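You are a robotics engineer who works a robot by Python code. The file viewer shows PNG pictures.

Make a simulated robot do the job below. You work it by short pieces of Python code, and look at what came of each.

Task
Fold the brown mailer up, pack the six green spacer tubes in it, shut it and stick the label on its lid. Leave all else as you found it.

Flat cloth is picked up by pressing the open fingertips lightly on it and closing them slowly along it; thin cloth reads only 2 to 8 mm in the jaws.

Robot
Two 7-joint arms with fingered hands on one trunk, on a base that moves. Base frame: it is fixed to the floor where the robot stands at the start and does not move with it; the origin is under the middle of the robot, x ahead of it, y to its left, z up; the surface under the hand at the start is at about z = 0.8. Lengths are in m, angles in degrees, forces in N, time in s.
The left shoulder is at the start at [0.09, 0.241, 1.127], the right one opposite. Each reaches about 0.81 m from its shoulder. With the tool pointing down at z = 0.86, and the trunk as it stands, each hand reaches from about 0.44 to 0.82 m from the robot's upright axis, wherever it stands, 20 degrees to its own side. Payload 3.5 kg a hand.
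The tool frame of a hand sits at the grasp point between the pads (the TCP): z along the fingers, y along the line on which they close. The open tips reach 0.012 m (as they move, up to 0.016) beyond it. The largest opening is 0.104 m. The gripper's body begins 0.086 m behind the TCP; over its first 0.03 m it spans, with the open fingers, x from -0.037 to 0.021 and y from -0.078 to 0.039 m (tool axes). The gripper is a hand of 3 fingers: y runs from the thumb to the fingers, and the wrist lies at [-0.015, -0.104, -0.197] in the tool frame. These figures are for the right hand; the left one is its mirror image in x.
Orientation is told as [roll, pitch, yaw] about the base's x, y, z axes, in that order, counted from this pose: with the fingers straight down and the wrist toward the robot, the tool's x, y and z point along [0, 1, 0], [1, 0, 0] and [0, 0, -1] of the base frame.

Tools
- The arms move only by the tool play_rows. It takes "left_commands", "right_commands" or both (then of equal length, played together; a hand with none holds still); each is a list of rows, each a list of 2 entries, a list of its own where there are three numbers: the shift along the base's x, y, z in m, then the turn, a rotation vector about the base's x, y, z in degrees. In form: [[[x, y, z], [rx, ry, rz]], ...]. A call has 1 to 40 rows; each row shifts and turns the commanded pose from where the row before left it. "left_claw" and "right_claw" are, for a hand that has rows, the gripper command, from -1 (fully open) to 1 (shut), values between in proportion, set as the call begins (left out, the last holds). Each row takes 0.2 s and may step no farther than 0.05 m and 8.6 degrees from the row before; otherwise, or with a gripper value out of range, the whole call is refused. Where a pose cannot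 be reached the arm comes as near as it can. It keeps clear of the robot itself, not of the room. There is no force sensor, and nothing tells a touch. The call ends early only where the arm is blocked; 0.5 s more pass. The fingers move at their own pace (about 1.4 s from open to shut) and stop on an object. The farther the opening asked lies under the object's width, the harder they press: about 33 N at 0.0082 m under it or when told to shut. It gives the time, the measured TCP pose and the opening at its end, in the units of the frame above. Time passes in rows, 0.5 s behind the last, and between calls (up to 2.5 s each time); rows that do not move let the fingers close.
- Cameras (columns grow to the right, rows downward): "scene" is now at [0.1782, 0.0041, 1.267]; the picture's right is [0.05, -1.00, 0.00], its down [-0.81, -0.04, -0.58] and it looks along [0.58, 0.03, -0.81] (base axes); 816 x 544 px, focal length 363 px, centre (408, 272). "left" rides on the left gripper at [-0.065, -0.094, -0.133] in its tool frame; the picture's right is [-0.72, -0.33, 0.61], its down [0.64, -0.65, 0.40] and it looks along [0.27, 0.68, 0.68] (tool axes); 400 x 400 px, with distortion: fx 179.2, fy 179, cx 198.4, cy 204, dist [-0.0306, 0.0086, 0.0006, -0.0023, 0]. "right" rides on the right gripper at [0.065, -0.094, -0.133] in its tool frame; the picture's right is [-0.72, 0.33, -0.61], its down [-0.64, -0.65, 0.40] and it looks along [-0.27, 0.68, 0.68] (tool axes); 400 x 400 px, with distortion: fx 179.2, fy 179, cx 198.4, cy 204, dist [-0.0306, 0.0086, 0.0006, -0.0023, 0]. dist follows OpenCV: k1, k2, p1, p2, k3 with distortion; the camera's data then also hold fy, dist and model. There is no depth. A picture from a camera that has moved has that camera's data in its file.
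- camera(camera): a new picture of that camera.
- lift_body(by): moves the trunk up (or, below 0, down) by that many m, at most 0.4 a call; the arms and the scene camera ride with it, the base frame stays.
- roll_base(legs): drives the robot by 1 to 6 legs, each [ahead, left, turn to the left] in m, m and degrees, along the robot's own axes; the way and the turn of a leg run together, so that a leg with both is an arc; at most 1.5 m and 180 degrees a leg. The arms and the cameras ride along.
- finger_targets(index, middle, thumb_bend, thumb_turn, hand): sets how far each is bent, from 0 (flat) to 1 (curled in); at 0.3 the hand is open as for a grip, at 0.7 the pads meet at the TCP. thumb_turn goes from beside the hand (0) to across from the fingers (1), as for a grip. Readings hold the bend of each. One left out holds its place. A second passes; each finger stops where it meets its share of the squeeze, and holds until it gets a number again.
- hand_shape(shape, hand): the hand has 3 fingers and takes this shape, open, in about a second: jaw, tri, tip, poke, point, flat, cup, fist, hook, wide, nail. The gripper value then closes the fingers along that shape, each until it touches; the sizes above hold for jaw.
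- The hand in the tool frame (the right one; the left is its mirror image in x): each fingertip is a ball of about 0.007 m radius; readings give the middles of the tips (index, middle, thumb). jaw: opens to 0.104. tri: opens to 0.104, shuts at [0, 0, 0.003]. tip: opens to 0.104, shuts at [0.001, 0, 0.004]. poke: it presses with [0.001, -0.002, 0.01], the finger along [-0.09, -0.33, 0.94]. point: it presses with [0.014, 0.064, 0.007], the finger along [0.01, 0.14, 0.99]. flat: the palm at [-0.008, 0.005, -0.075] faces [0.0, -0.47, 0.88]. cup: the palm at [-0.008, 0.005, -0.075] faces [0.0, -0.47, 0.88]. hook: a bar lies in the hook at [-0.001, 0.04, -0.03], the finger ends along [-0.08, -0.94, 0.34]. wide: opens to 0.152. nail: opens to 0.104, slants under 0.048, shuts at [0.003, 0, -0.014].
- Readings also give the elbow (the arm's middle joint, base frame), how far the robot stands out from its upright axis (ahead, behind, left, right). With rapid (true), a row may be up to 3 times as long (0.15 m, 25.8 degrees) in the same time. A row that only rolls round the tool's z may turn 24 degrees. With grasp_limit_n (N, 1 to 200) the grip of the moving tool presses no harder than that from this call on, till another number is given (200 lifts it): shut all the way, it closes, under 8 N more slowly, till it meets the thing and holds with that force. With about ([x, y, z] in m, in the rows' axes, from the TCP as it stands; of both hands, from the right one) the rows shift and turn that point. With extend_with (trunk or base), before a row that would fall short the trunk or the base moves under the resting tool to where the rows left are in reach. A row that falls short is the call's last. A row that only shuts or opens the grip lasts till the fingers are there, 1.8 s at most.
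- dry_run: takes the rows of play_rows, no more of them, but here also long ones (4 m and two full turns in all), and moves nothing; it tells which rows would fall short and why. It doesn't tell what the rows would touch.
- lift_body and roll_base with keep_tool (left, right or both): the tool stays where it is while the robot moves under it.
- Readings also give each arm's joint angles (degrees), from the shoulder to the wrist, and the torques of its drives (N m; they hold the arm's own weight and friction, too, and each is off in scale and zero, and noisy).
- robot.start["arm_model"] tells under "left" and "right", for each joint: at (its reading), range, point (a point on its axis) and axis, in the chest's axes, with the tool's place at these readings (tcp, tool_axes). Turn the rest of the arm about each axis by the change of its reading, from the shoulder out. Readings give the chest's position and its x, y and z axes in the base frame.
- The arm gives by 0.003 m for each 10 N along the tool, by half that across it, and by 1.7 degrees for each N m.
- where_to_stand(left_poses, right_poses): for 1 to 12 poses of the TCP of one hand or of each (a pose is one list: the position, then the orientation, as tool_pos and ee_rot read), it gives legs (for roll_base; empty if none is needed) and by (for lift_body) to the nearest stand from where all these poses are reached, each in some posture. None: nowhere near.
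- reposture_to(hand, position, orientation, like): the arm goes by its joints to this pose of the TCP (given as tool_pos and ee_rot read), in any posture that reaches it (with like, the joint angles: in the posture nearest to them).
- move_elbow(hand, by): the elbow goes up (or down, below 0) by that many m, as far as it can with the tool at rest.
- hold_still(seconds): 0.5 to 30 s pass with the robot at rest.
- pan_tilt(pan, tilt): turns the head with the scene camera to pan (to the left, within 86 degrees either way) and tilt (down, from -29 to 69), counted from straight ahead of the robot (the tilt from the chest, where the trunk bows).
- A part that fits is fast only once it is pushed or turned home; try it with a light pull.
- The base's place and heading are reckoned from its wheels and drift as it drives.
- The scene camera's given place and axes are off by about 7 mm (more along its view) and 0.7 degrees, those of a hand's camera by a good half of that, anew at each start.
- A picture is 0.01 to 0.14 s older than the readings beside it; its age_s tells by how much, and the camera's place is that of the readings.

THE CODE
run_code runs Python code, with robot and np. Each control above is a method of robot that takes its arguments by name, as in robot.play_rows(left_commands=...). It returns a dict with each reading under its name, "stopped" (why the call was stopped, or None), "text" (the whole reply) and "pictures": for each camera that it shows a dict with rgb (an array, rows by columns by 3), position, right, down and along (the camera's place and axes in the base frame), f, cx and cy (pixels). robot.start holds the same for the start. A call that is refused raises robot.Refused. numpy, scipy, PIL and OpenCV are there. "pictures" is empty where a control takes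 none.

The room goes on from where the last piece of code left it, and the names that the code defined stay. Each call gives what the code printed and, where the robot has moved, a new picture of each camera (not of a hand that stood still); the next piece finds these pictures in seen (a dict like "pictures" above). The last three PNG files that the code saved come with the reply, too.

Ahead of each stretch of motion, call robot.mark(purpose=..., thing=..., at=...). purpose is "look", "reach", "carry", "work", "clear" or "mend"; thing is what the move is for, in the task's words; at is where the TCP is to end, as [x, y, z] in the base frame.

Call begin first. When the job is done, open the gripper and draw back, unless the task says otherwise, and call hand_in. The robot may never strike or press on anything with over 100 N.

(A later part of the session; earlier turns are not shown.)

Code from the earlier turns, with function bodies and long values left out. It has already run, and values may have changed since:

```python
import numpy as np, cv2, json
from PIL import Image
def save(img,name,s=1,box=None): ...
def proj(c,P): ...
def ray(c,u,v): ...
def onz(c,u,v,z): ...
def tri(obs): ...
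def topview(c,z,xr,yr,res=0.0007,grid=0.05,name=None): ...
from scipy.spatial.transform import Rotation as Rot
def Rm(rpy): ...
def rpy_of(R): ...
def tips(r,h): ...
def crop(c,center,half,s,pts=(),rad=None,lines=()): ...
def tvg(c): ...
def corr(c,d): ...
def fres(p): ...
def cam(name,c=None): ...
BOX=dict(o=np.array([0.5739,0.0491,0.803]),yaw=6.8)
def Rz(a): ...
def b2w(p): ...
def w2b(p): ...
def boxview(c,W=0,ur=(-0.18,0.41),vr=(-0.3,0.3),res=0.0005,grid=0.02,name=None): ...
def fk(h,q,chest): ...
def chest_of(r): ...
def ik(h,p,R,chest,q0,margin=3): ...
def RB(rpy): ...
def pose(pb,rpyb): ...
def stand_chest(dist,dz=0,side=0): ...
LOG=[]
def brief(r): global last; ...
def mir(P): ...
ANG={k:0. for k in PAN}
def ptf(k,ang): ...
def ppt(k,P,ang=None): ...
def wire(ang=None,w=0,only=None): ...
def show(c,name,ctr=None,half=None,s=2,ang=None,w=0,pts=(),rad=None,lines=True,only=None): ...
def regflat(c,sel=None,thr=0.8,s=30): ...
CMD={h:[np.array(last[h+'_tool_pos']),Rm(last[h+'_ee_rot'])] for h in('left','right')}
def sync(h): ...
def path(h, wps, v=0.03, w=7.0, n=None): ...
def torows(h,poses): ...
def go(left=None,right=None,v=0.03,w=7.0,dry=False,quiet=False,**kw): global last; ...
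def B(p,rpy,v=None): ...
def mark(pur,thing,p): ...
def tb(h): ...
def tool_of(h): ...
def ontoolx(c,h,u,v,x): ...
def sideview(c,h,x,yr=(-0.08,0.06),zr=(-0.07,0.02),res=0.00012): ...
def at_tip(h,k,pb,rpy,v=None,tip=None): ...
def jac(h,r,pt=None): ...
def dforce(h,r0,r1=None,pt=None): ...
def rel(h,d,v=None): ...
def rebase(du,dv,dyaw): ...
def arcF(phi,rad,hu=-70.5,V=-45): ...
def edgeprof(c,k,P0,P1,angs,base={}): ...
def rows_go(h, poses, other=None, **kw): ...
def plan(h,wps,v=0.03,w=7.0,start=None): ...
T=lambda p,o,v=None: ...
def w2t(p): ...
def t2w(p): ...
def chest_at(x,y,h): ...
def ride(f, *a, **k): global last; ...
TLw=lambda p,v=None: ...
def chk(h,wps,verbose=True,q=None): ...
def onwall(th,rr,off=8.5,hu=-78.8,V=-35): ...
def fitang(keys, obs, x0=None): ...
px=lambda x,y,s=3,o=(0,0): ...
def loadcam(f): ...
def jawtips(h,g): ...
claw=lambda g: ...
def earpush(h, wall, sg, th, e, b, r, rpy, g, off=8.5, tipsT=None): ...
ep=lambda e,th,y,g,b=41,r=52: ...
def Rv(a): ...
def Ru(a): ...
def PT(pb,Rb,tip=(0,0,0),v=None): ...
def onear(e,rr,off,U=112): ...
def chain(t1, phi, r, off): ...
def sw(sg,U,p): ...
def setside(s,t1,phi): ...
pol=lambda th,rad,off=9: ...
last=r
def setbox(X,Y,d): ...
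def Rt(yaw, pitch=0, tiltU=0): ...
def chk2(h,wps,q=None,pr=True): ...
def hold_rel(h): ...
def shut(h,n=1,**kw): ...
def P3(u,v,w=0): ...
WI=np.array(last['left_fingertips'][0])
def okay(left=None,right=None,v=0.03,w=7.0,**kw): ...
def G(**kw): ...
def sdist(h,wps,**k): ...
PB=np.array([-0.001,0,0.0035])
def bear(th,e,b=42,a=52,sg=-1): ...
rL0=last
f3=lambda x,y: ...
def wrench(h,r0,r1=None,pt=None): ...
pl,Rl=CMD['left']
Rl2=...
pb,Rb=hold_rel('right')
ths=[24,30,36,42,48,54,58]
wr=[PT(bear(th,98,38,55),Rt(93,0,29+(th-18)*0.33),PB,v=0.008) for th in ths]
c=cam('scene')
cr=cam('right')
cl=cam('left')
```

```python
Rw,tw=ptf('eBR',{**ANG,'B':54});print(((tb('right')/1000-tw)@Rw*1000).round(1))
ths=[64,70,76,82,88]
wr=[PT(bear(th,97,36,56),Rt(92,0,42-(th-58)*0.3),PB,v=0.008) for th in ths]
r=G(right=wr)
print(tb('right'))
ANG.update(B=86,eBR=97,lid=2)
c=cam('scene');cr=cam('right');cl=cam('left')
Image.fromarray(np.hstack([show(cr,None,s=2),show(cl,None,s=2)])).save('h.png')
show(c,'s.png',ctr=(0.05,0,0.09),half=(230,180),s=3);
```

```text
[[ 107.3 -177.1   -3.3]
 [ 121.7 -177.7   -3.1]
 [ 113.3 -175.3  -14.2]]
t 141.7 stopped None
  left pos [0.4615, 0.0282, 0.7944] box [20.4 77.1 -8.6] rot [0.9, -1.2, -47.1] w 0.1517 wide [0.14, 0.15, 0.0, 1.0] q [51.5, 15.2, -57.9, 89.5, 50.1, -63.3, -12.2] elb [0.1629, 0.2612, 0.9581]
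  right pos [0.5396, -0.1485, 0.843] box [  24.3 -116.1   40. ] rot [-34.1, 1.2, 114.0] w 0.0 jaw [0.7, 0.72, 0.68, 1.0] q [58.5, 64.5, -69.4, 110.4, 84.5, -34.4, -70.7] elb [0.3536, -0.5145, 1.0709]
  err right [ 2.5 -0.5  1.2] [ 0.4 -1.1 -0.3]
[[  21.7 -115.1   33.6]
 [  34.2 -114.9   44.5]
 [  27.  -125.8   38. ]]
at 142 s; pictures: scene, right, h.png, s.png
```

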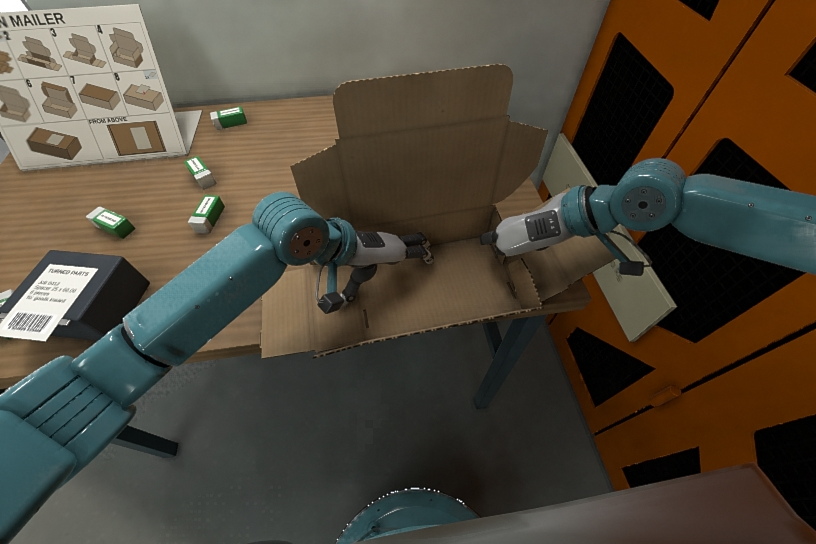

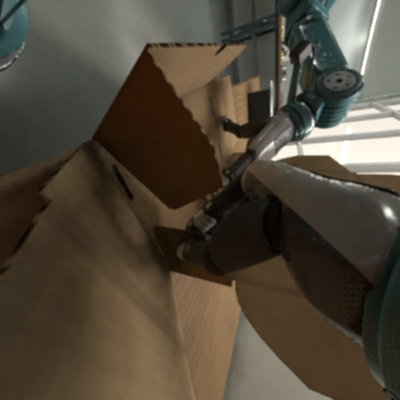

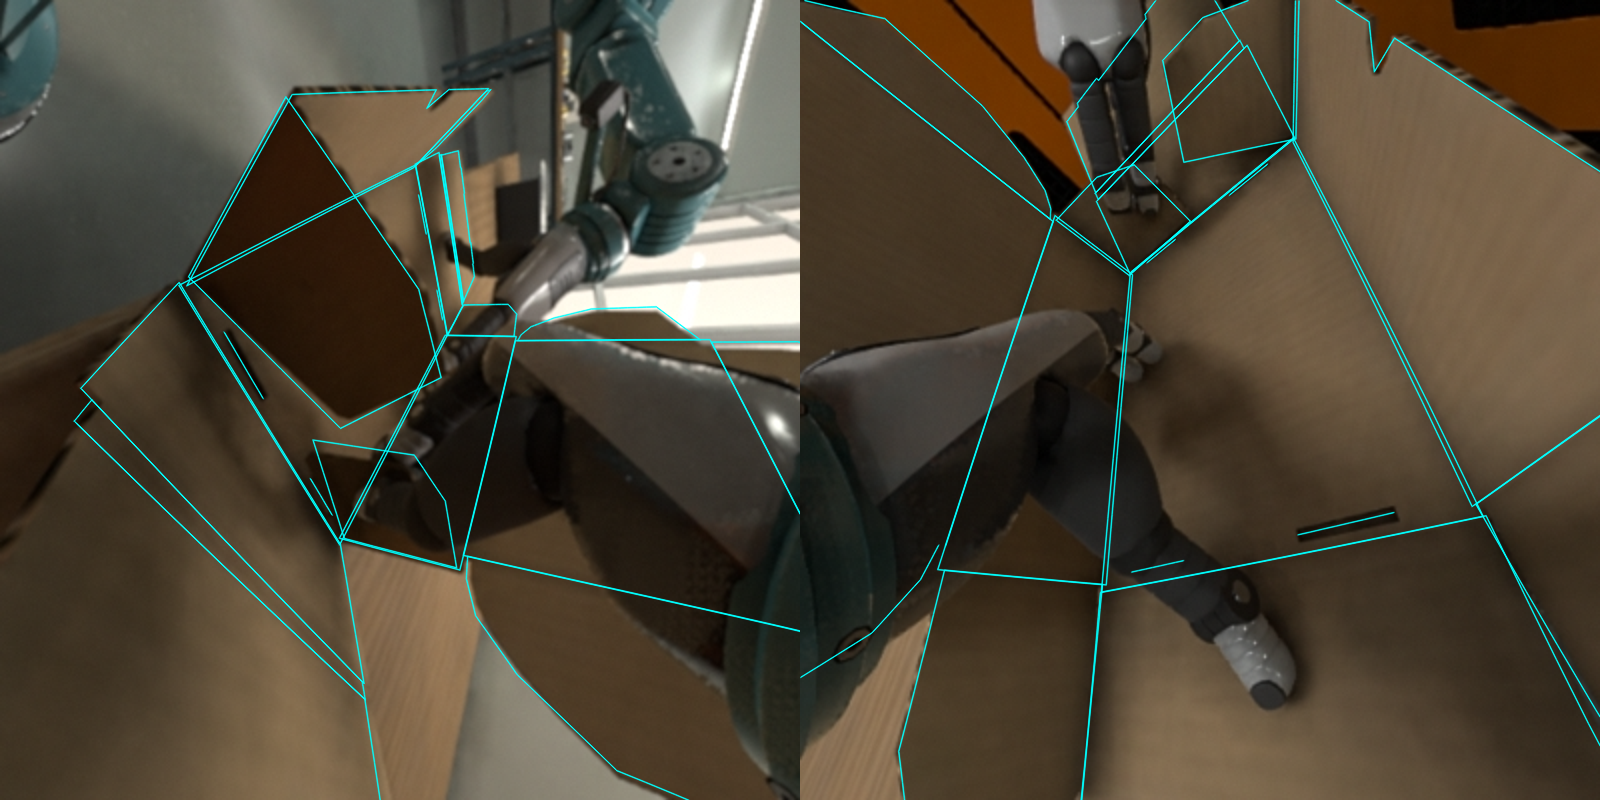

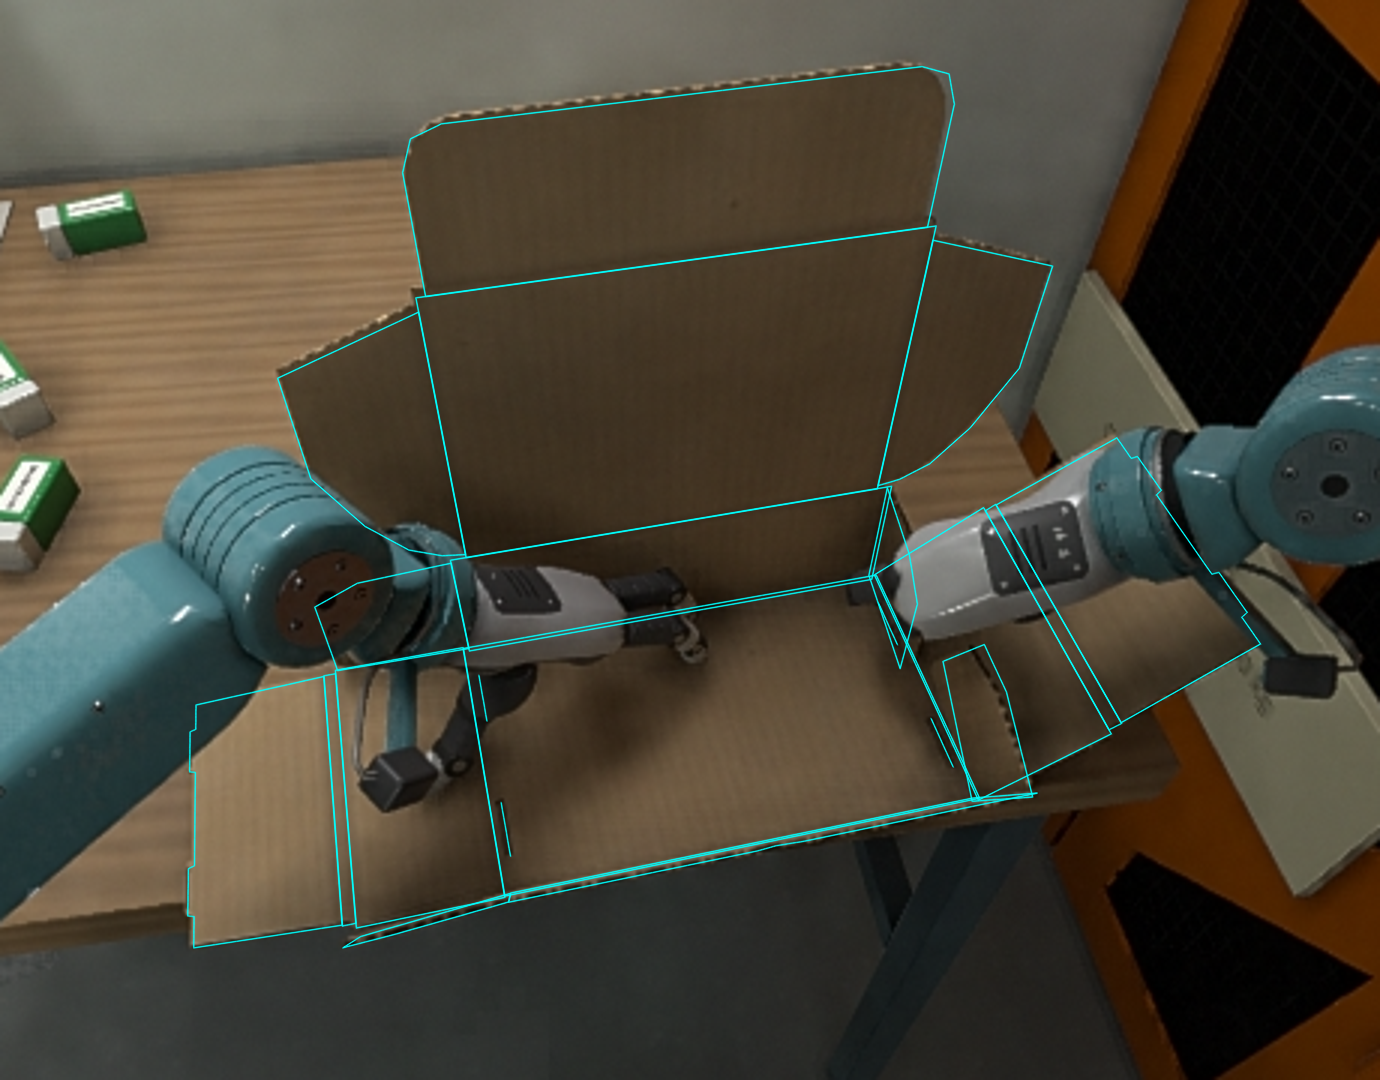

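```python
clw=lambda g: float(np.clip(1-2*g/152,-1,1))
wr=[PT((14,-110,75),Rt(88,0,26),v=0.025),PT((10,-70,88),Rt(82,1,12),v=0.03),PT((12,-42,50),Rt(78,2,2),v=0.03)]
rp=[0,0,-70];tgt=earpush('left','F',1,62,-12,42,58,rp,66)
print(w2b(tgt[0])*1000)
wl=[PT((18,84,15),Rt(-70,0),v=0.02),PT((-15,150,78),Rt(-70,0),v=0.045),PT((-105,215,85),Rt(-70,0),v=0.045),(tgt[0]+[0,0,0.015],tgt[1],0.03),tgt]
print(sdist('left',wl))
mark('clear','brown mailer',wr[0][0])
r=shut('right',c=claw(44))
mark('reach','brown mailer',tgt[0])
r=G(left=wl,right=wr,left_claw=clw(66))
print(tb('left'),last['left_fingertips'])
ANG.update(B=40,eBR=84,lid=1)
c=cam('scene');cr=cam('right');cl=cam('left')
Image.fromarray(np.hstack([show(cr,None,s=2),show(cl,None,s=2)])).save('h.png')
show(c,'s.png',ctr=(0.03,0.03,0.06),half=(230,180),s=3);
```

```text
[-139.01603863  212.43805309   26.57382847]
[0.465 0.456 0.448 0.427 0.397 0.366 0.327 0.289 0.267 0.26  0.266]
t 144.3 stopped None
  left pos [0.4617, 0.0273, 0.7934] box [20.2 76.2 -9.6] rot [0.8, -1.2, -46.7] w 0.1518 wide [0.14, 0.15, 0.0, 1.0] q [51.5, 15.1, -57.9, 89.4, 50.0, -63.3, -11.9] elb [0.1624, 0.2641, 0.9548]
  right pos [0.5352, -0.1486, 0.8395] box [  20.2 -114.4   36.5] rot [-33.1, 1.1, 114.1] w 0.0452 jaw [0.53, 0.53, 0.52, 1.0] q [58.4, 64.2, -69.6, 110.2, 84.9, -34.8, -70.6] elb [0.3547, -0.5149, 1.074]
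t 147.6 stopped None
  left pos [0.2623, 0.092, 0.8295] box [-138.8  212.8   26.5] rot [-0.1, -0.1, -47.7] w 0.0643 wide [0.44, 0.45, 0.47, 0.99] q [31.7, 47.8, -50.4, 137.5, 49.0, -68.4, 0.7] elb [0.0024, 0.369, 0.9705]
  right pos [0.5001, -0.0847, 0.8501] box [ 12.5 -42.   47.1] rot [-1.8, 1.8, 100.4] w 0.0449 jaw [0.53, 0.53, 0.52, 1.0] q [70.3, 46.8, -72.5, 99.9, 88.5, -58.4, -35.9] elb [0.4077, -0.4354, 1.064]
  err left [ 0.2  0.3 -0.1] [-0.1  0.  -0.4]
  err right [ 0.5  0.  -2.9] [-0.2  0.1 -0.2]
[[-130.3  172.7   22.6]
 [-115.6  178.3   22.8]
 [-152.2  251.3   23.3]] [[-0.0054, 0.0406, 0.004], [0.0103, 0.0403, 0.0038], [0.0003, -0.0408, 0.0031]]
at 148 s; pictures: scene, right, left, h.png, s.png
```

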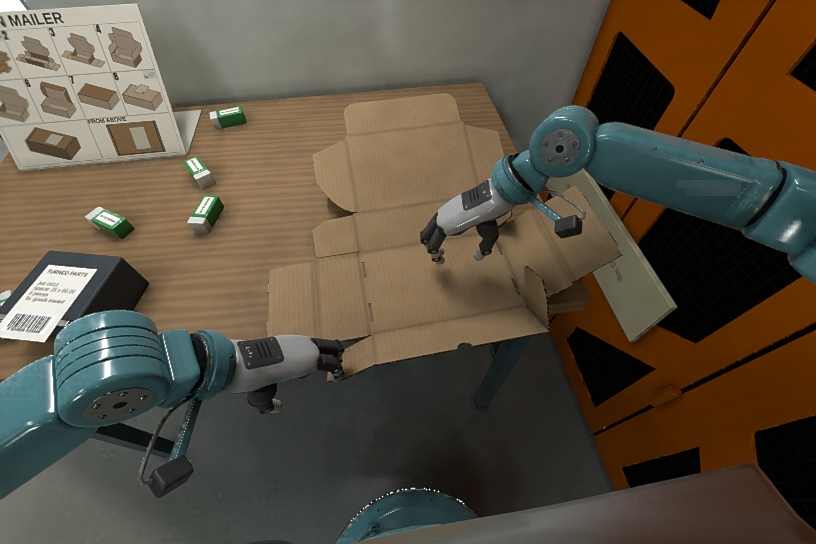

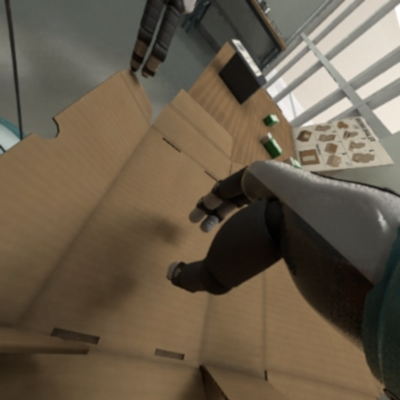

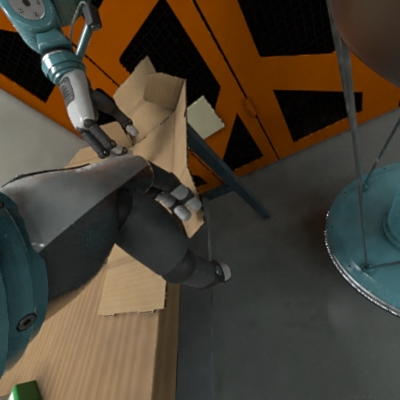

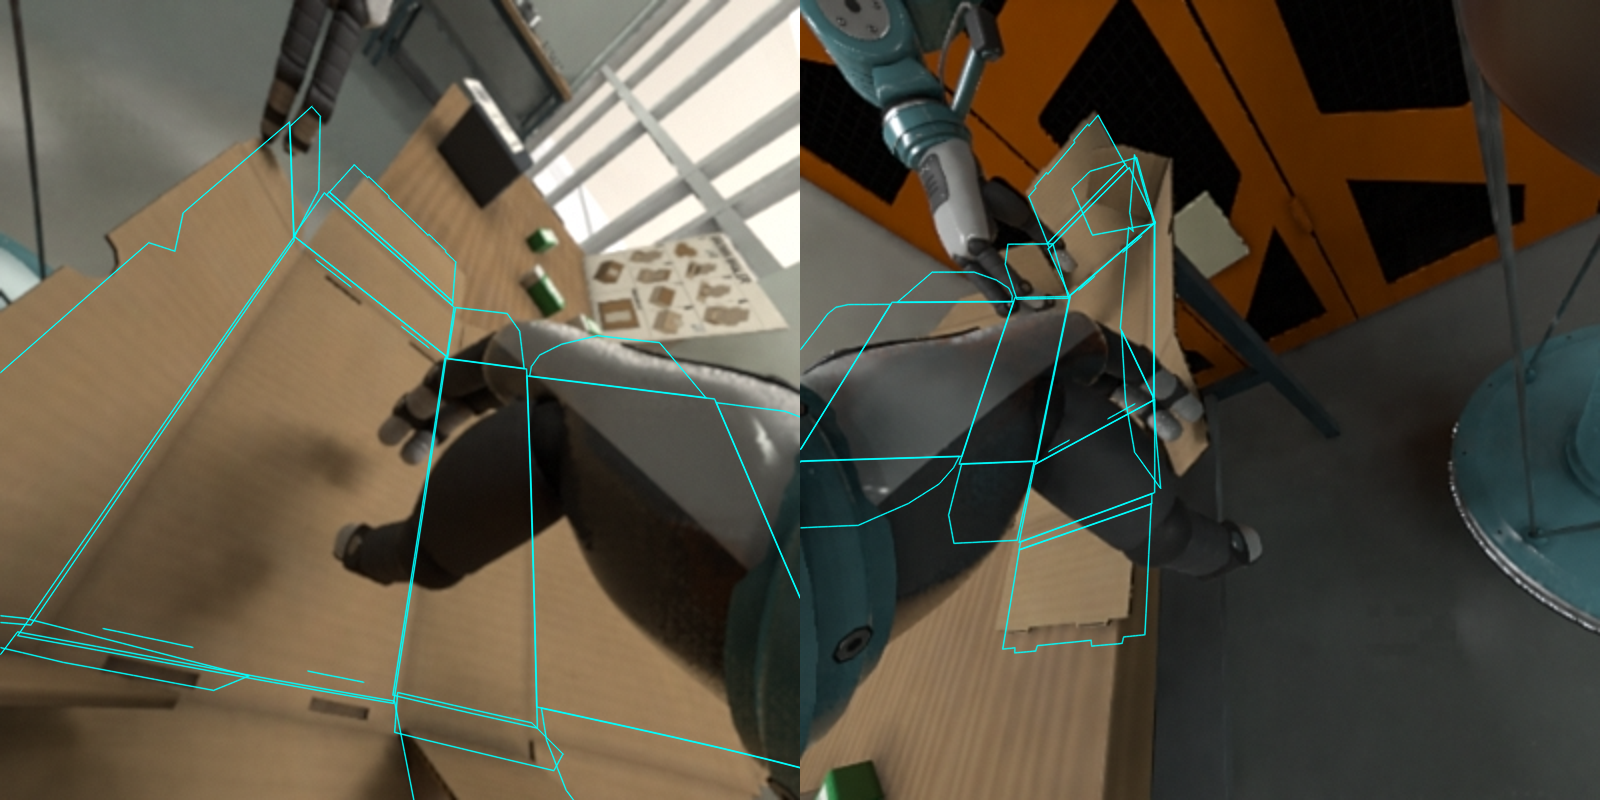

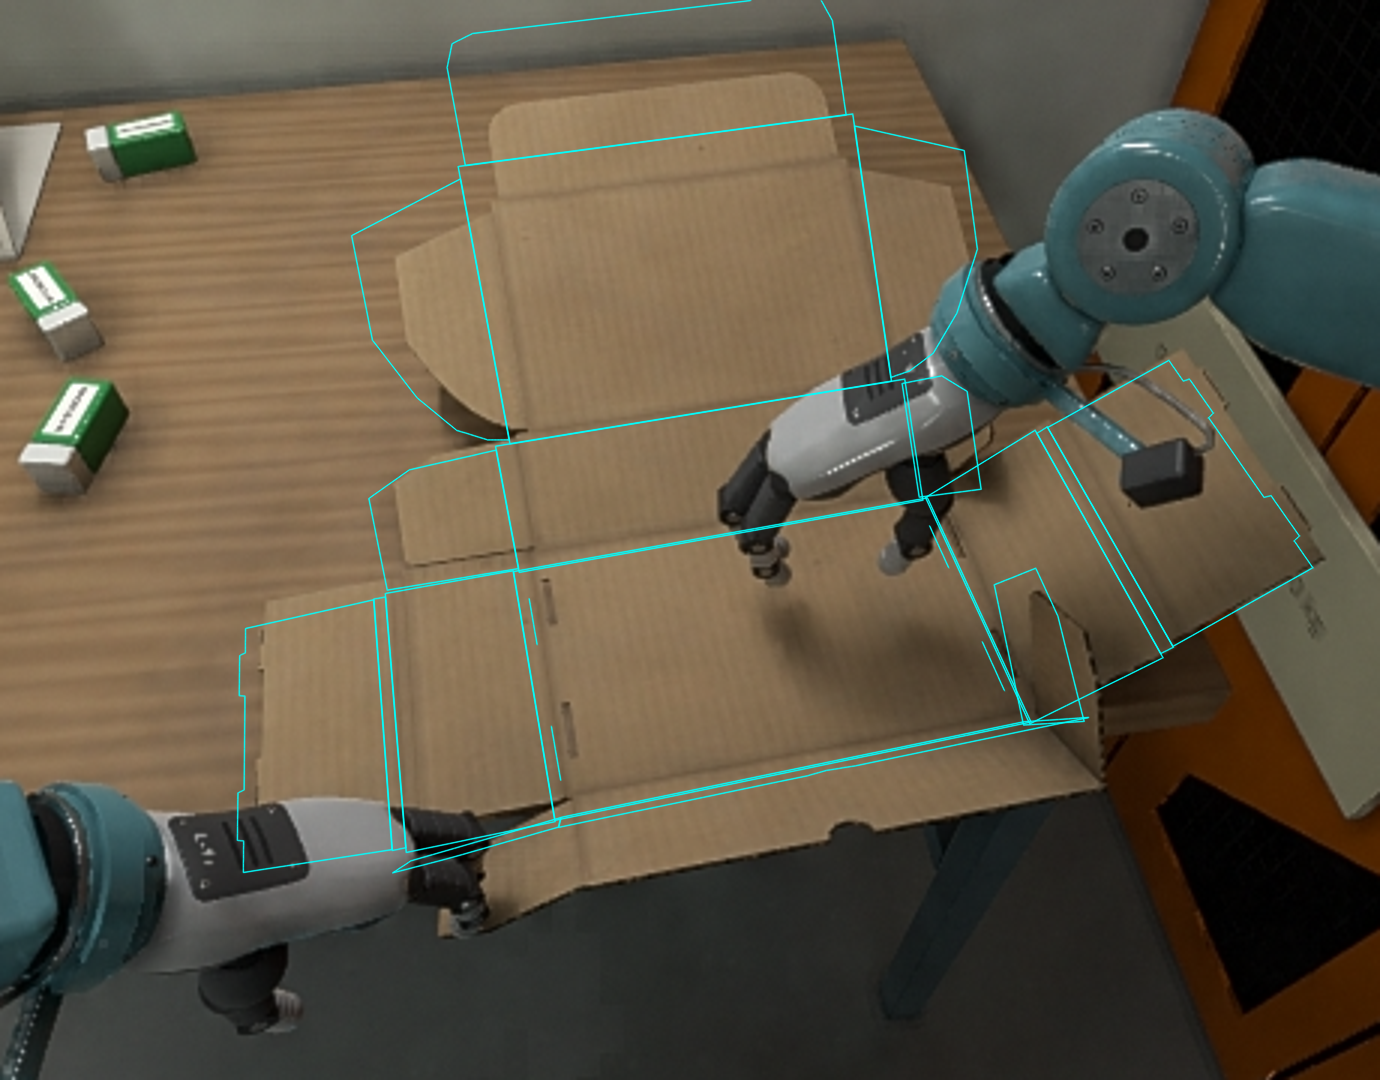

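```python
def org(c,ctr,half):
    q=proj(c,b2w(ctr))[0];return (int(q[0]-half[0]),int(q[1]-half[1]))
o=org(c,(0.03,0.03,0.06),(230,180));f3=lambda x,y: px(x,y,3,o)
obs=[(c,'iL',(72.5,276,0),f3(266,602)),(c,'base',(-42,119.3,0),f3(569,730)),(c,'base',(42,119.3,0),f3(549,601)),
 (c,'dL',(277,178,0),f3(395,259)),(c,'dR',(277,-178,0),f3(950,186)),(c,'tuck',(305.7,-110,0),f3(836,157)),
 (c,'iR',(-72.5,-276,0),f3(1324,559)),(cr,'base',(-42,-119.3,0),px(151,672,2)),(cr,'base',(42,-119.3,0),px(339,708,2)),(cr,'base',(-42,119.3,0),px(343,290,2)),
 (c,'F',(-151.7,-122.3,0),f3(1104,787)),(c,'F',(-151.7,122.3,0),f3(580,887)),(cr,'F',(-151.7,11,0),px(106,236,2)),(c,'eBL',(82,197,0),f3(407,565))]
d,res=fitang(['du','dv','dyaw','B','lid','oR','F'],obs,[10,-5,0,22,0,38,35]);print(d,res)
rebase(d['du'],d['dv'],d['dyaw']);ANG.update(B=d['B'],lid=d['lid'],oR=d['oR'],F=d['F'],eFL=-15);print(BOX,w2t(BOX['o']))
Image.fromarray(np.hstack([show(cr,None,s=2),show(cl,None,s=2)])).save('h.png')
show(c,'s.png',ctr=(0.03,0.03,0.06),half=(230,180),s=3);print(tb('right'),tb('left'))
```

```text
{'du': np.float64(8.7), 'dv': np.float64(-10.1), 'dyaw': np.float64(-1.3), 'B': np.float64(21.6), 'lid': np.float64(2.7), 'oR': np.float64(37.3), 'F': np.float64(29.4)} [ 0.3  0.1  0.2 -0.1  0.1 -0.1  0.2 -0.5  0.3  0.2  1.4  0.8  0.2 -0.1
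  0.7 -0.9  0.6 -0.4 -0.2  0.   0.5  0.1  2.  -0.   0.2 -0.4 -0.1  0.6]
{'o': array([ 0.4843431 , -0.05675843,  0.803     ]), 'yaw': np.float64(21.38)} [0.07634128 0.23432731 0.003     ]
[[  4.   -1.8  41.8]
 [ 20.8  -4.8  42.8]
 [ -1.6 -61.5  44.6]] [[-143.1  179.6   22.6]
 [-128.5  185.5   22.8]
 [-166.8  257.7   23.3]]
at 148 s; pictures: h.png, s.png
```

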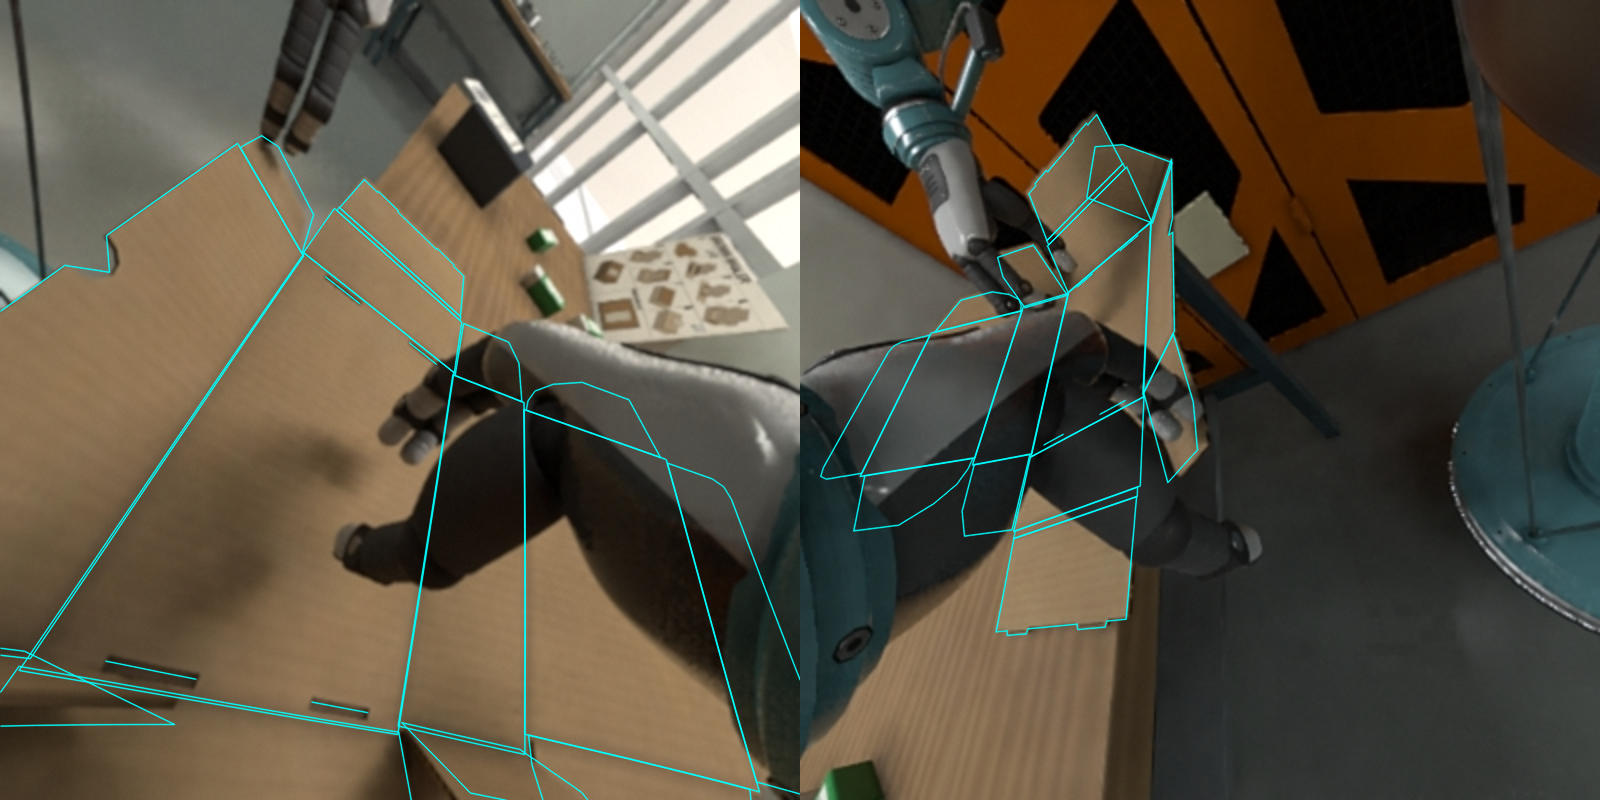

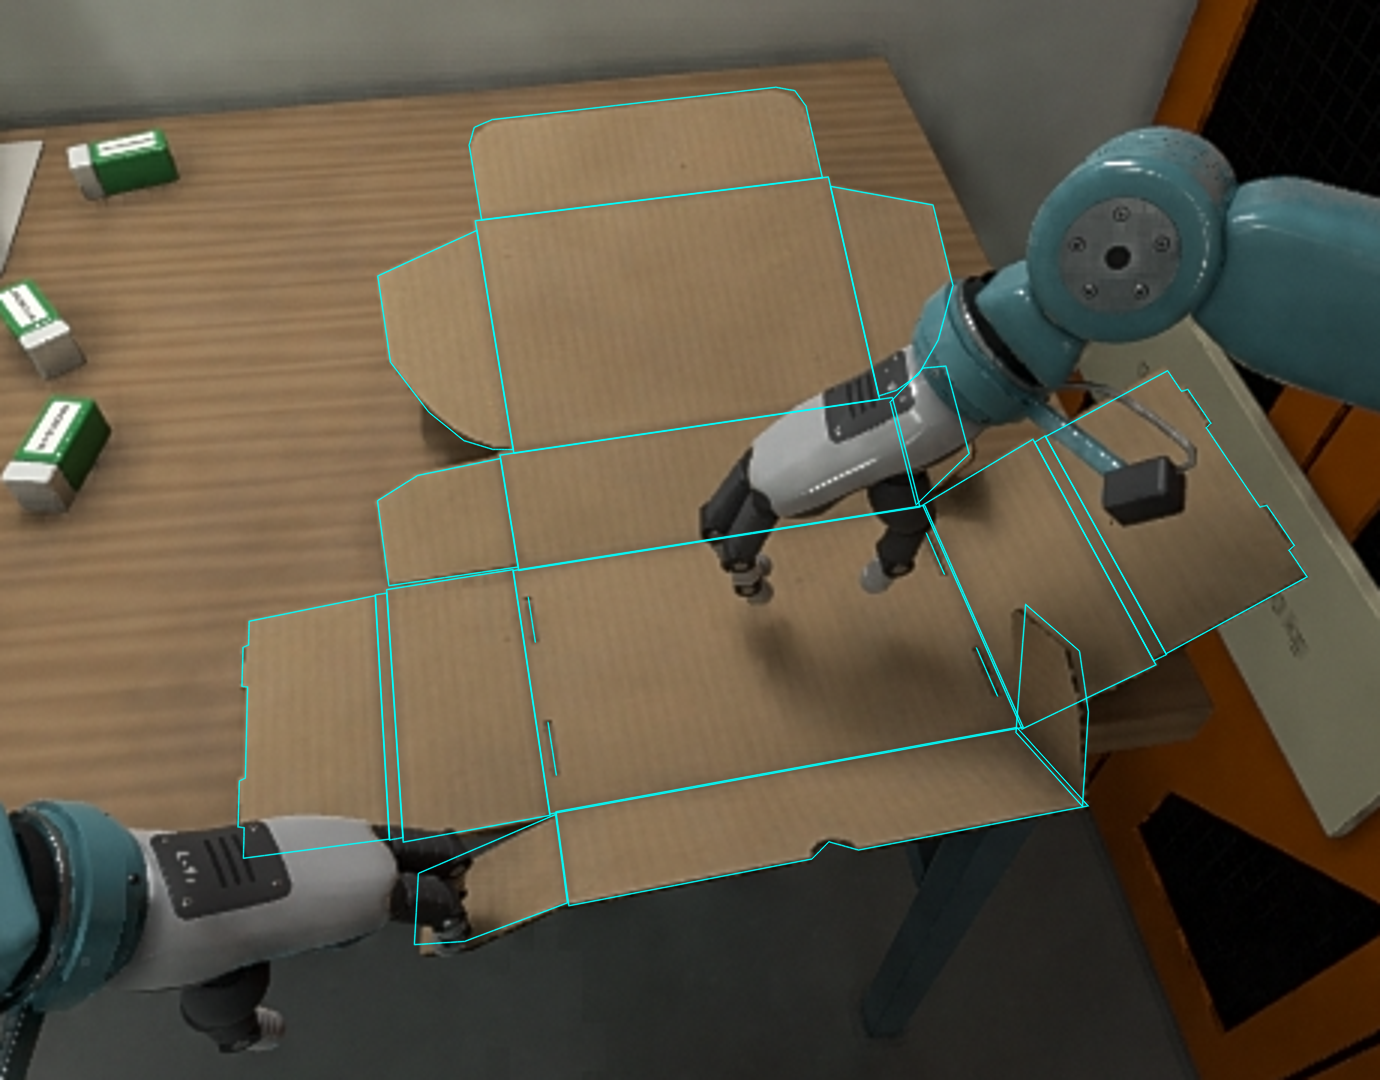

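```python
rR0=last
mark('mend','brown mailer',b2w(np.array([-125,250,30])/1000))
r=G(right=[PT((10,-38,24),Rt(78,2,2),v=0.008),PT((10,-38,-2),Rt(78,2,2),v=0.009)],right_claw=-1)
print(wrench('right',rR0),tb('right'))
r=G(left=[rel('left',(4,16,8),0.01),rel('left',(10,36,10),0.012)])
print(tb('left'))
ANG.update(F=55,eFL=-5)
c=cam('scene');cr=cam('right');cl=cam('left')
Image.fromarray(np.hstack([show(cr,None,s=2),show(cl,None,s=2)])).save('h.png')
show(c,'s.png',ctr=(0.03,0.03,0.06),half=(230,180),s=3);
```

```text
t 149.5 stopped None
  left pos [0.262, 0.0905, 0.8308] box [-153.4  218.2   27.8] rot [0.0, -0.1, -47.7] w 0.0634 wide [0.45, 0.45, 0.47, 0.99] q [31.7, 47.7, -50.4, 137.4, 48.9, -68.4, 0.6] elb [0.0049, 0.3693, 0.9699]
  right pos [0.5065, -0.0865, 0.8119] box [  9.8 -35.8   8.9] rot [-2.5, -0.8, 99.0] w 0.0961 jaw [0.3, 0.32, 0.34, 0.98] q [64.9, 46.0, -72.1, 95.2, 88.5, -52.5, -41.8] elb [0.3977, -0.4315, 1.046]
  err right [-0.2  2.2 10.9] [ 2.4 -0.2 -0.3]
(array([  2.1,   3.8, -15.8]), array([-2.44, -0.  , -0.54])) [[ 17.1  22.4   6.5]
 [ 32.1  19.1   6.7]
 [ -3.1 -94.2   7.2]]
t 151.6 stopped None
  left pos [0.261, 0.1284, 0.8379] box [-140.5  253.8   34.9] rot [0.0, 0.0, -47.7] w 0.0635 wide [0.45, 0.45, 0.47, 0.99] q [31.5, 55.2, -46.5, 136.8, 57.0, -63.8, -4.2] elb [-0.0121, 0.391, 0.9978]
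  right pos [0.507, -0.0877, 0.8121] box [  9.8 -37.1   9.1] rot [-2.6, -1.1, 99.2] w 0.0967 jaw [0.3, 0.3, 0.35, 0.98] q [64.7, 46.3, -71.9, 95.3, 88.9, -52.4, -42.3] elb [0.3983, -0.4348, 1.0441]
  err left [ 2.3 -1.3 -1.7] [ 0.   0.  -0.4]
[[-132.2  214.1   30.1]
 [-116.5  219.9   31.1]
 [-154.8  292.1   31.8]]
at 152 s; pictures: scene, right, left, h.png, s.png
```

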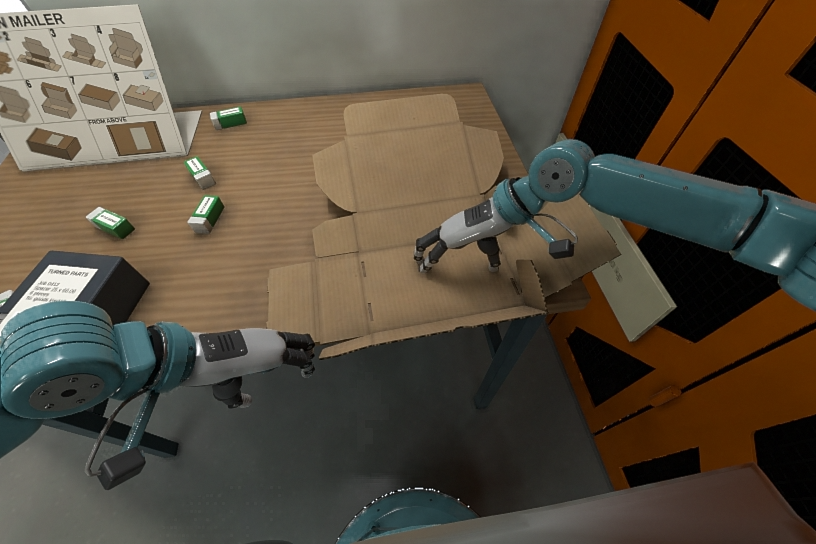

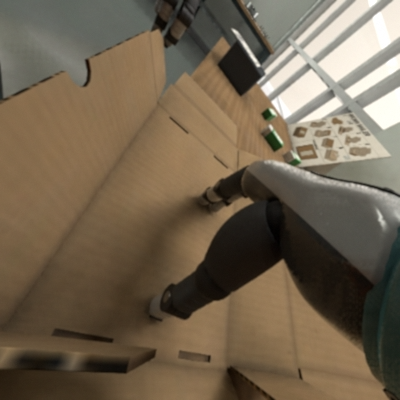

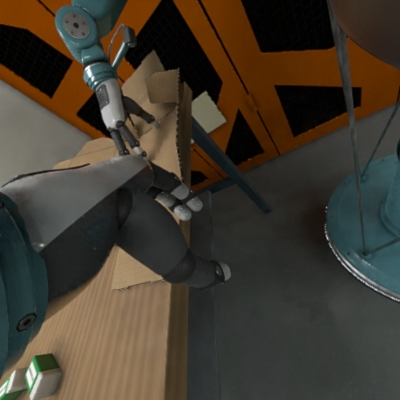

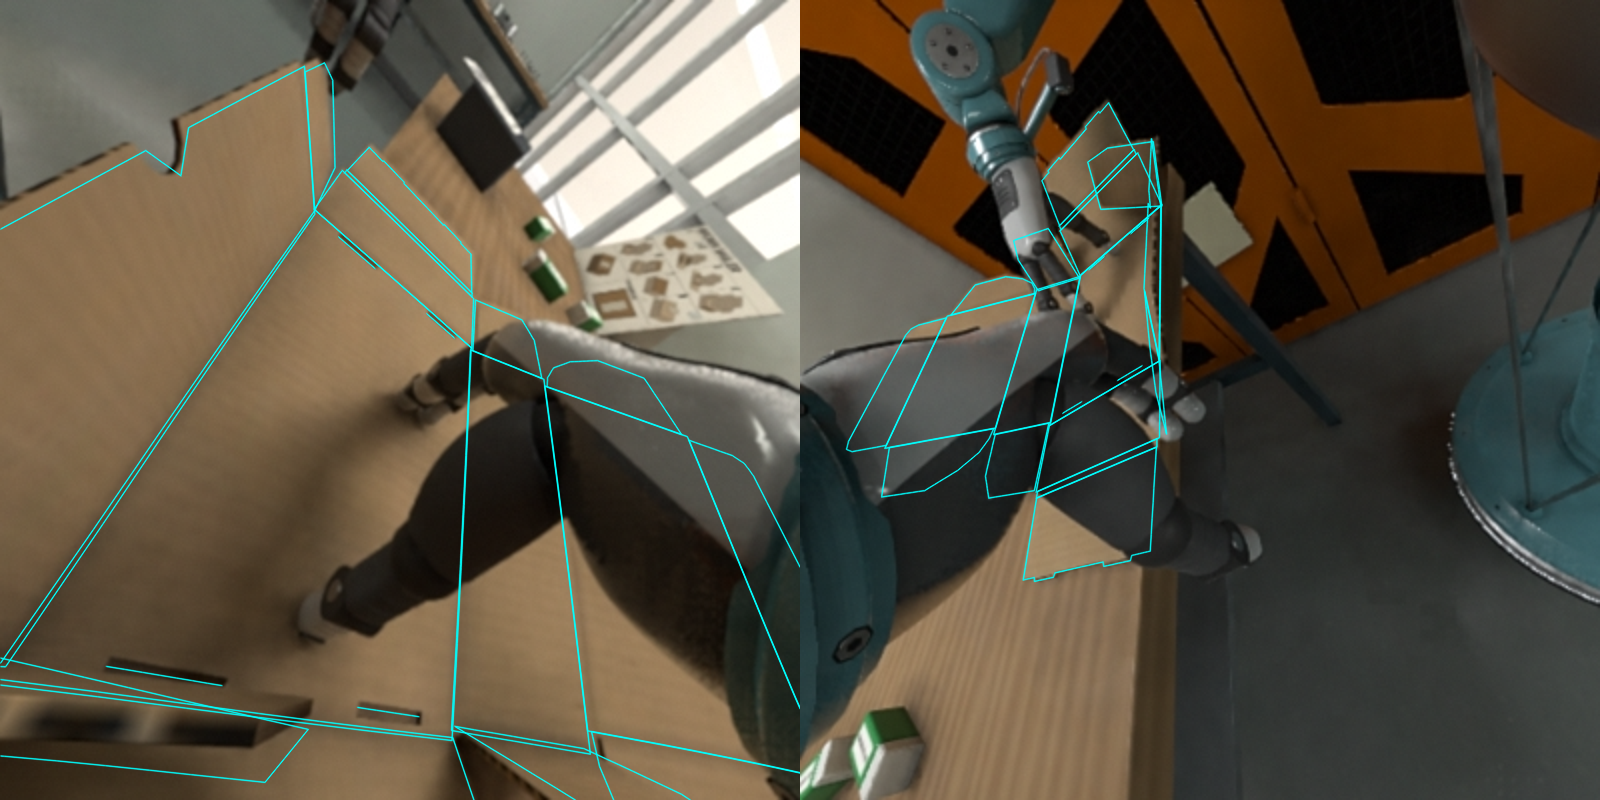

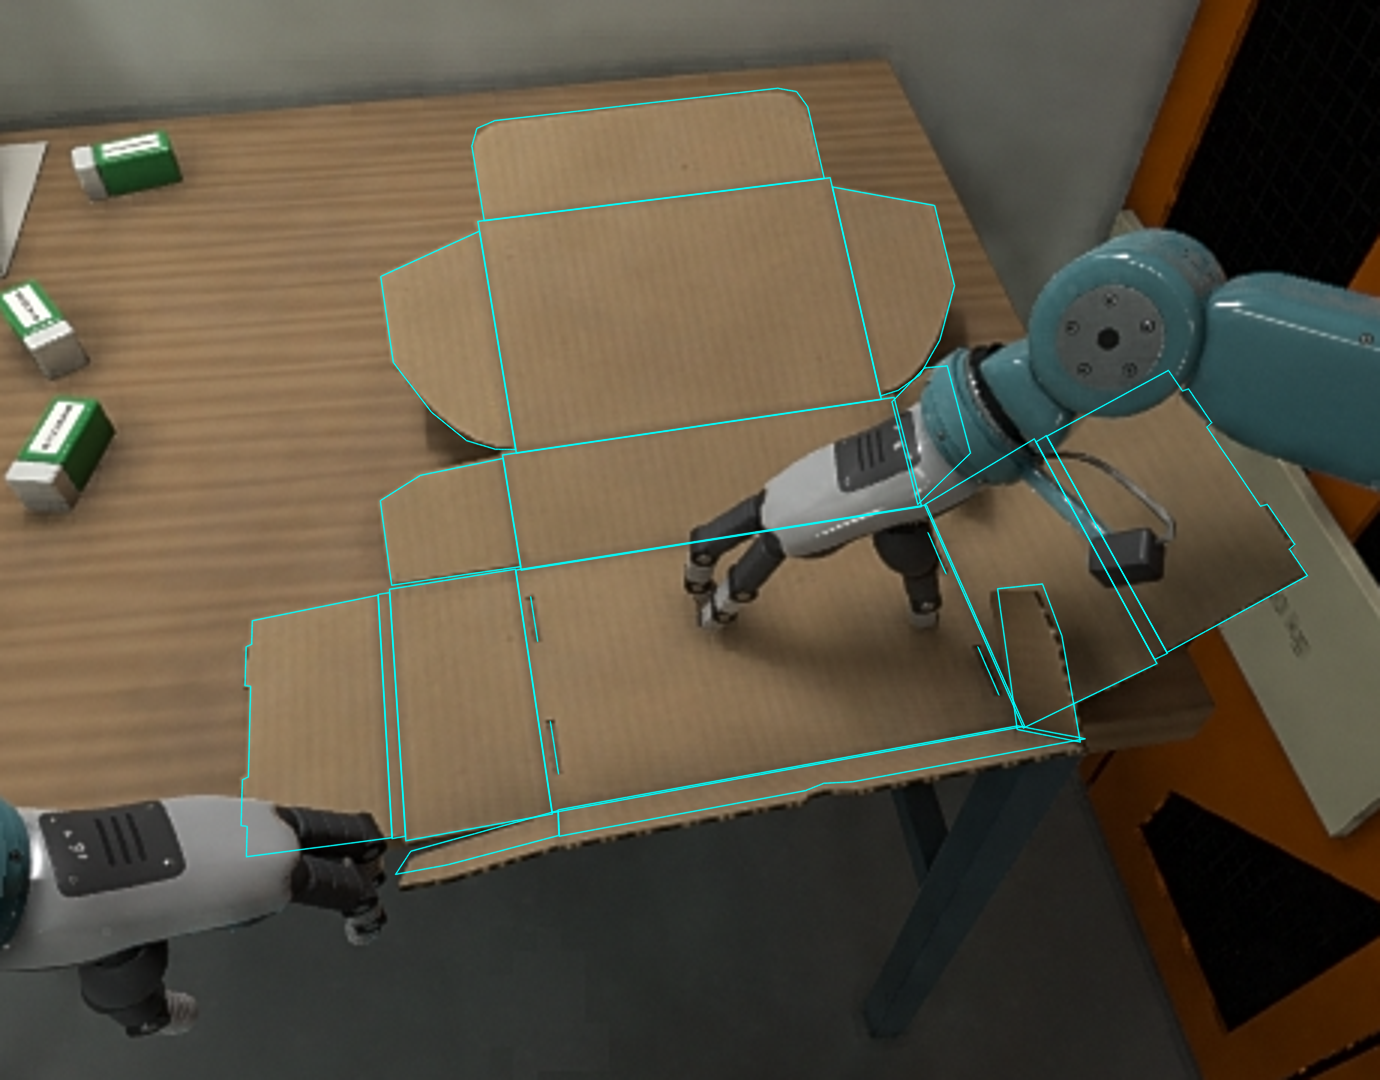

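```python
ANG.update(F=51,eFL=-7,eFR=93)
E=lambda th,e,b,r,rp,v=None: earpush('left','F',1,th,e,b,r,rp,66)+((v,) if v else ())
w=[rel('left',(-18,4,0),0.012),E(51,-18,44,62,[0,-8,-72],0.014),E(60,0,45,60,[0,-8,-72],0.012),E(66,25,45,57,[0,-7,-72],0.014),E(66,50,45,55,[0,-6,-70],0.014),E(66,75,45,53,[0,-4,-66],0.014),E(66,100,45,52,[0,-2,-58],0.014),E(66,122,45,50,[0,0,-48],0.014),E(63,142,45,48,[0,0,-38],0.012)]
for x in w: print((w2b(x[0])*1000).round())
print(sdist('left',w))
mark('work','brown mailer',w[-1][0])
r=G(left=w);print(tb('left'))
ANG.update(F=60,eFL=142)
c=cam('scene');cr=cam('right');cl=cam('left')
Image.fromarray(np.hstack([show(cr,None,s=2),show(cl,None,s=2)])).save('h.png')
show(c,'s.png',ctr=(-0.03,0.06,0.06),half=(160,120),s=4);
```

```text
[-161.  259.   37.]
[-147.  214.   10.]
[-130.  220.   28.]
[-102.  217.   43.]
[-81. 203.  54.]
[-71. 181.  61.]
[-71. 160.  64.]
[-79. 138.  64.]
[-95. 117.  62.]
[0.265 0.255 0.253 0.262 0.27  0.28  0.285 0.286 0.29  0.298 0.305 0.311
 0.317 0.319 0.32  0.317 0.314 0.312 0.308 0.306]
t 156.8 stopped None
  left pos [0.3544, 0.0182, 0.8625] box [-93.7 117.2  59.5] rot [0.1, -0.4, -17.0] w 0.0638 wide [0.44, 0.45, 0.47, 0.99] q [42.5, 18.9, -59.0, 128.0, 21.2, -92.7, 35.7] elb [0.1209, 0.2693, 0.9301]
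  right pos [0.5066, -0.0837, 0.8126] box [ 10.9 -33.2   9.6] rot [-2.7, -1.0, 99.0] w 0.0924 jaw [0.3, 0.3, 0.38, 0.97] q [64.9, 46.0, -72.0, 95.3, 88.4, -52.4, -41.7] elb [0.3975, -0.4315, 1.045]
  err left [ 0.8  0.  -2.3] [-0.  -0.4 -0.4]
[[ -65.1   86.7   56.9]
 [ -55.7  100.2   56. ]
 [-125.5  142.7   56.1]]
at 157 s; pictures: scene, right, left, h.png, s.png
```

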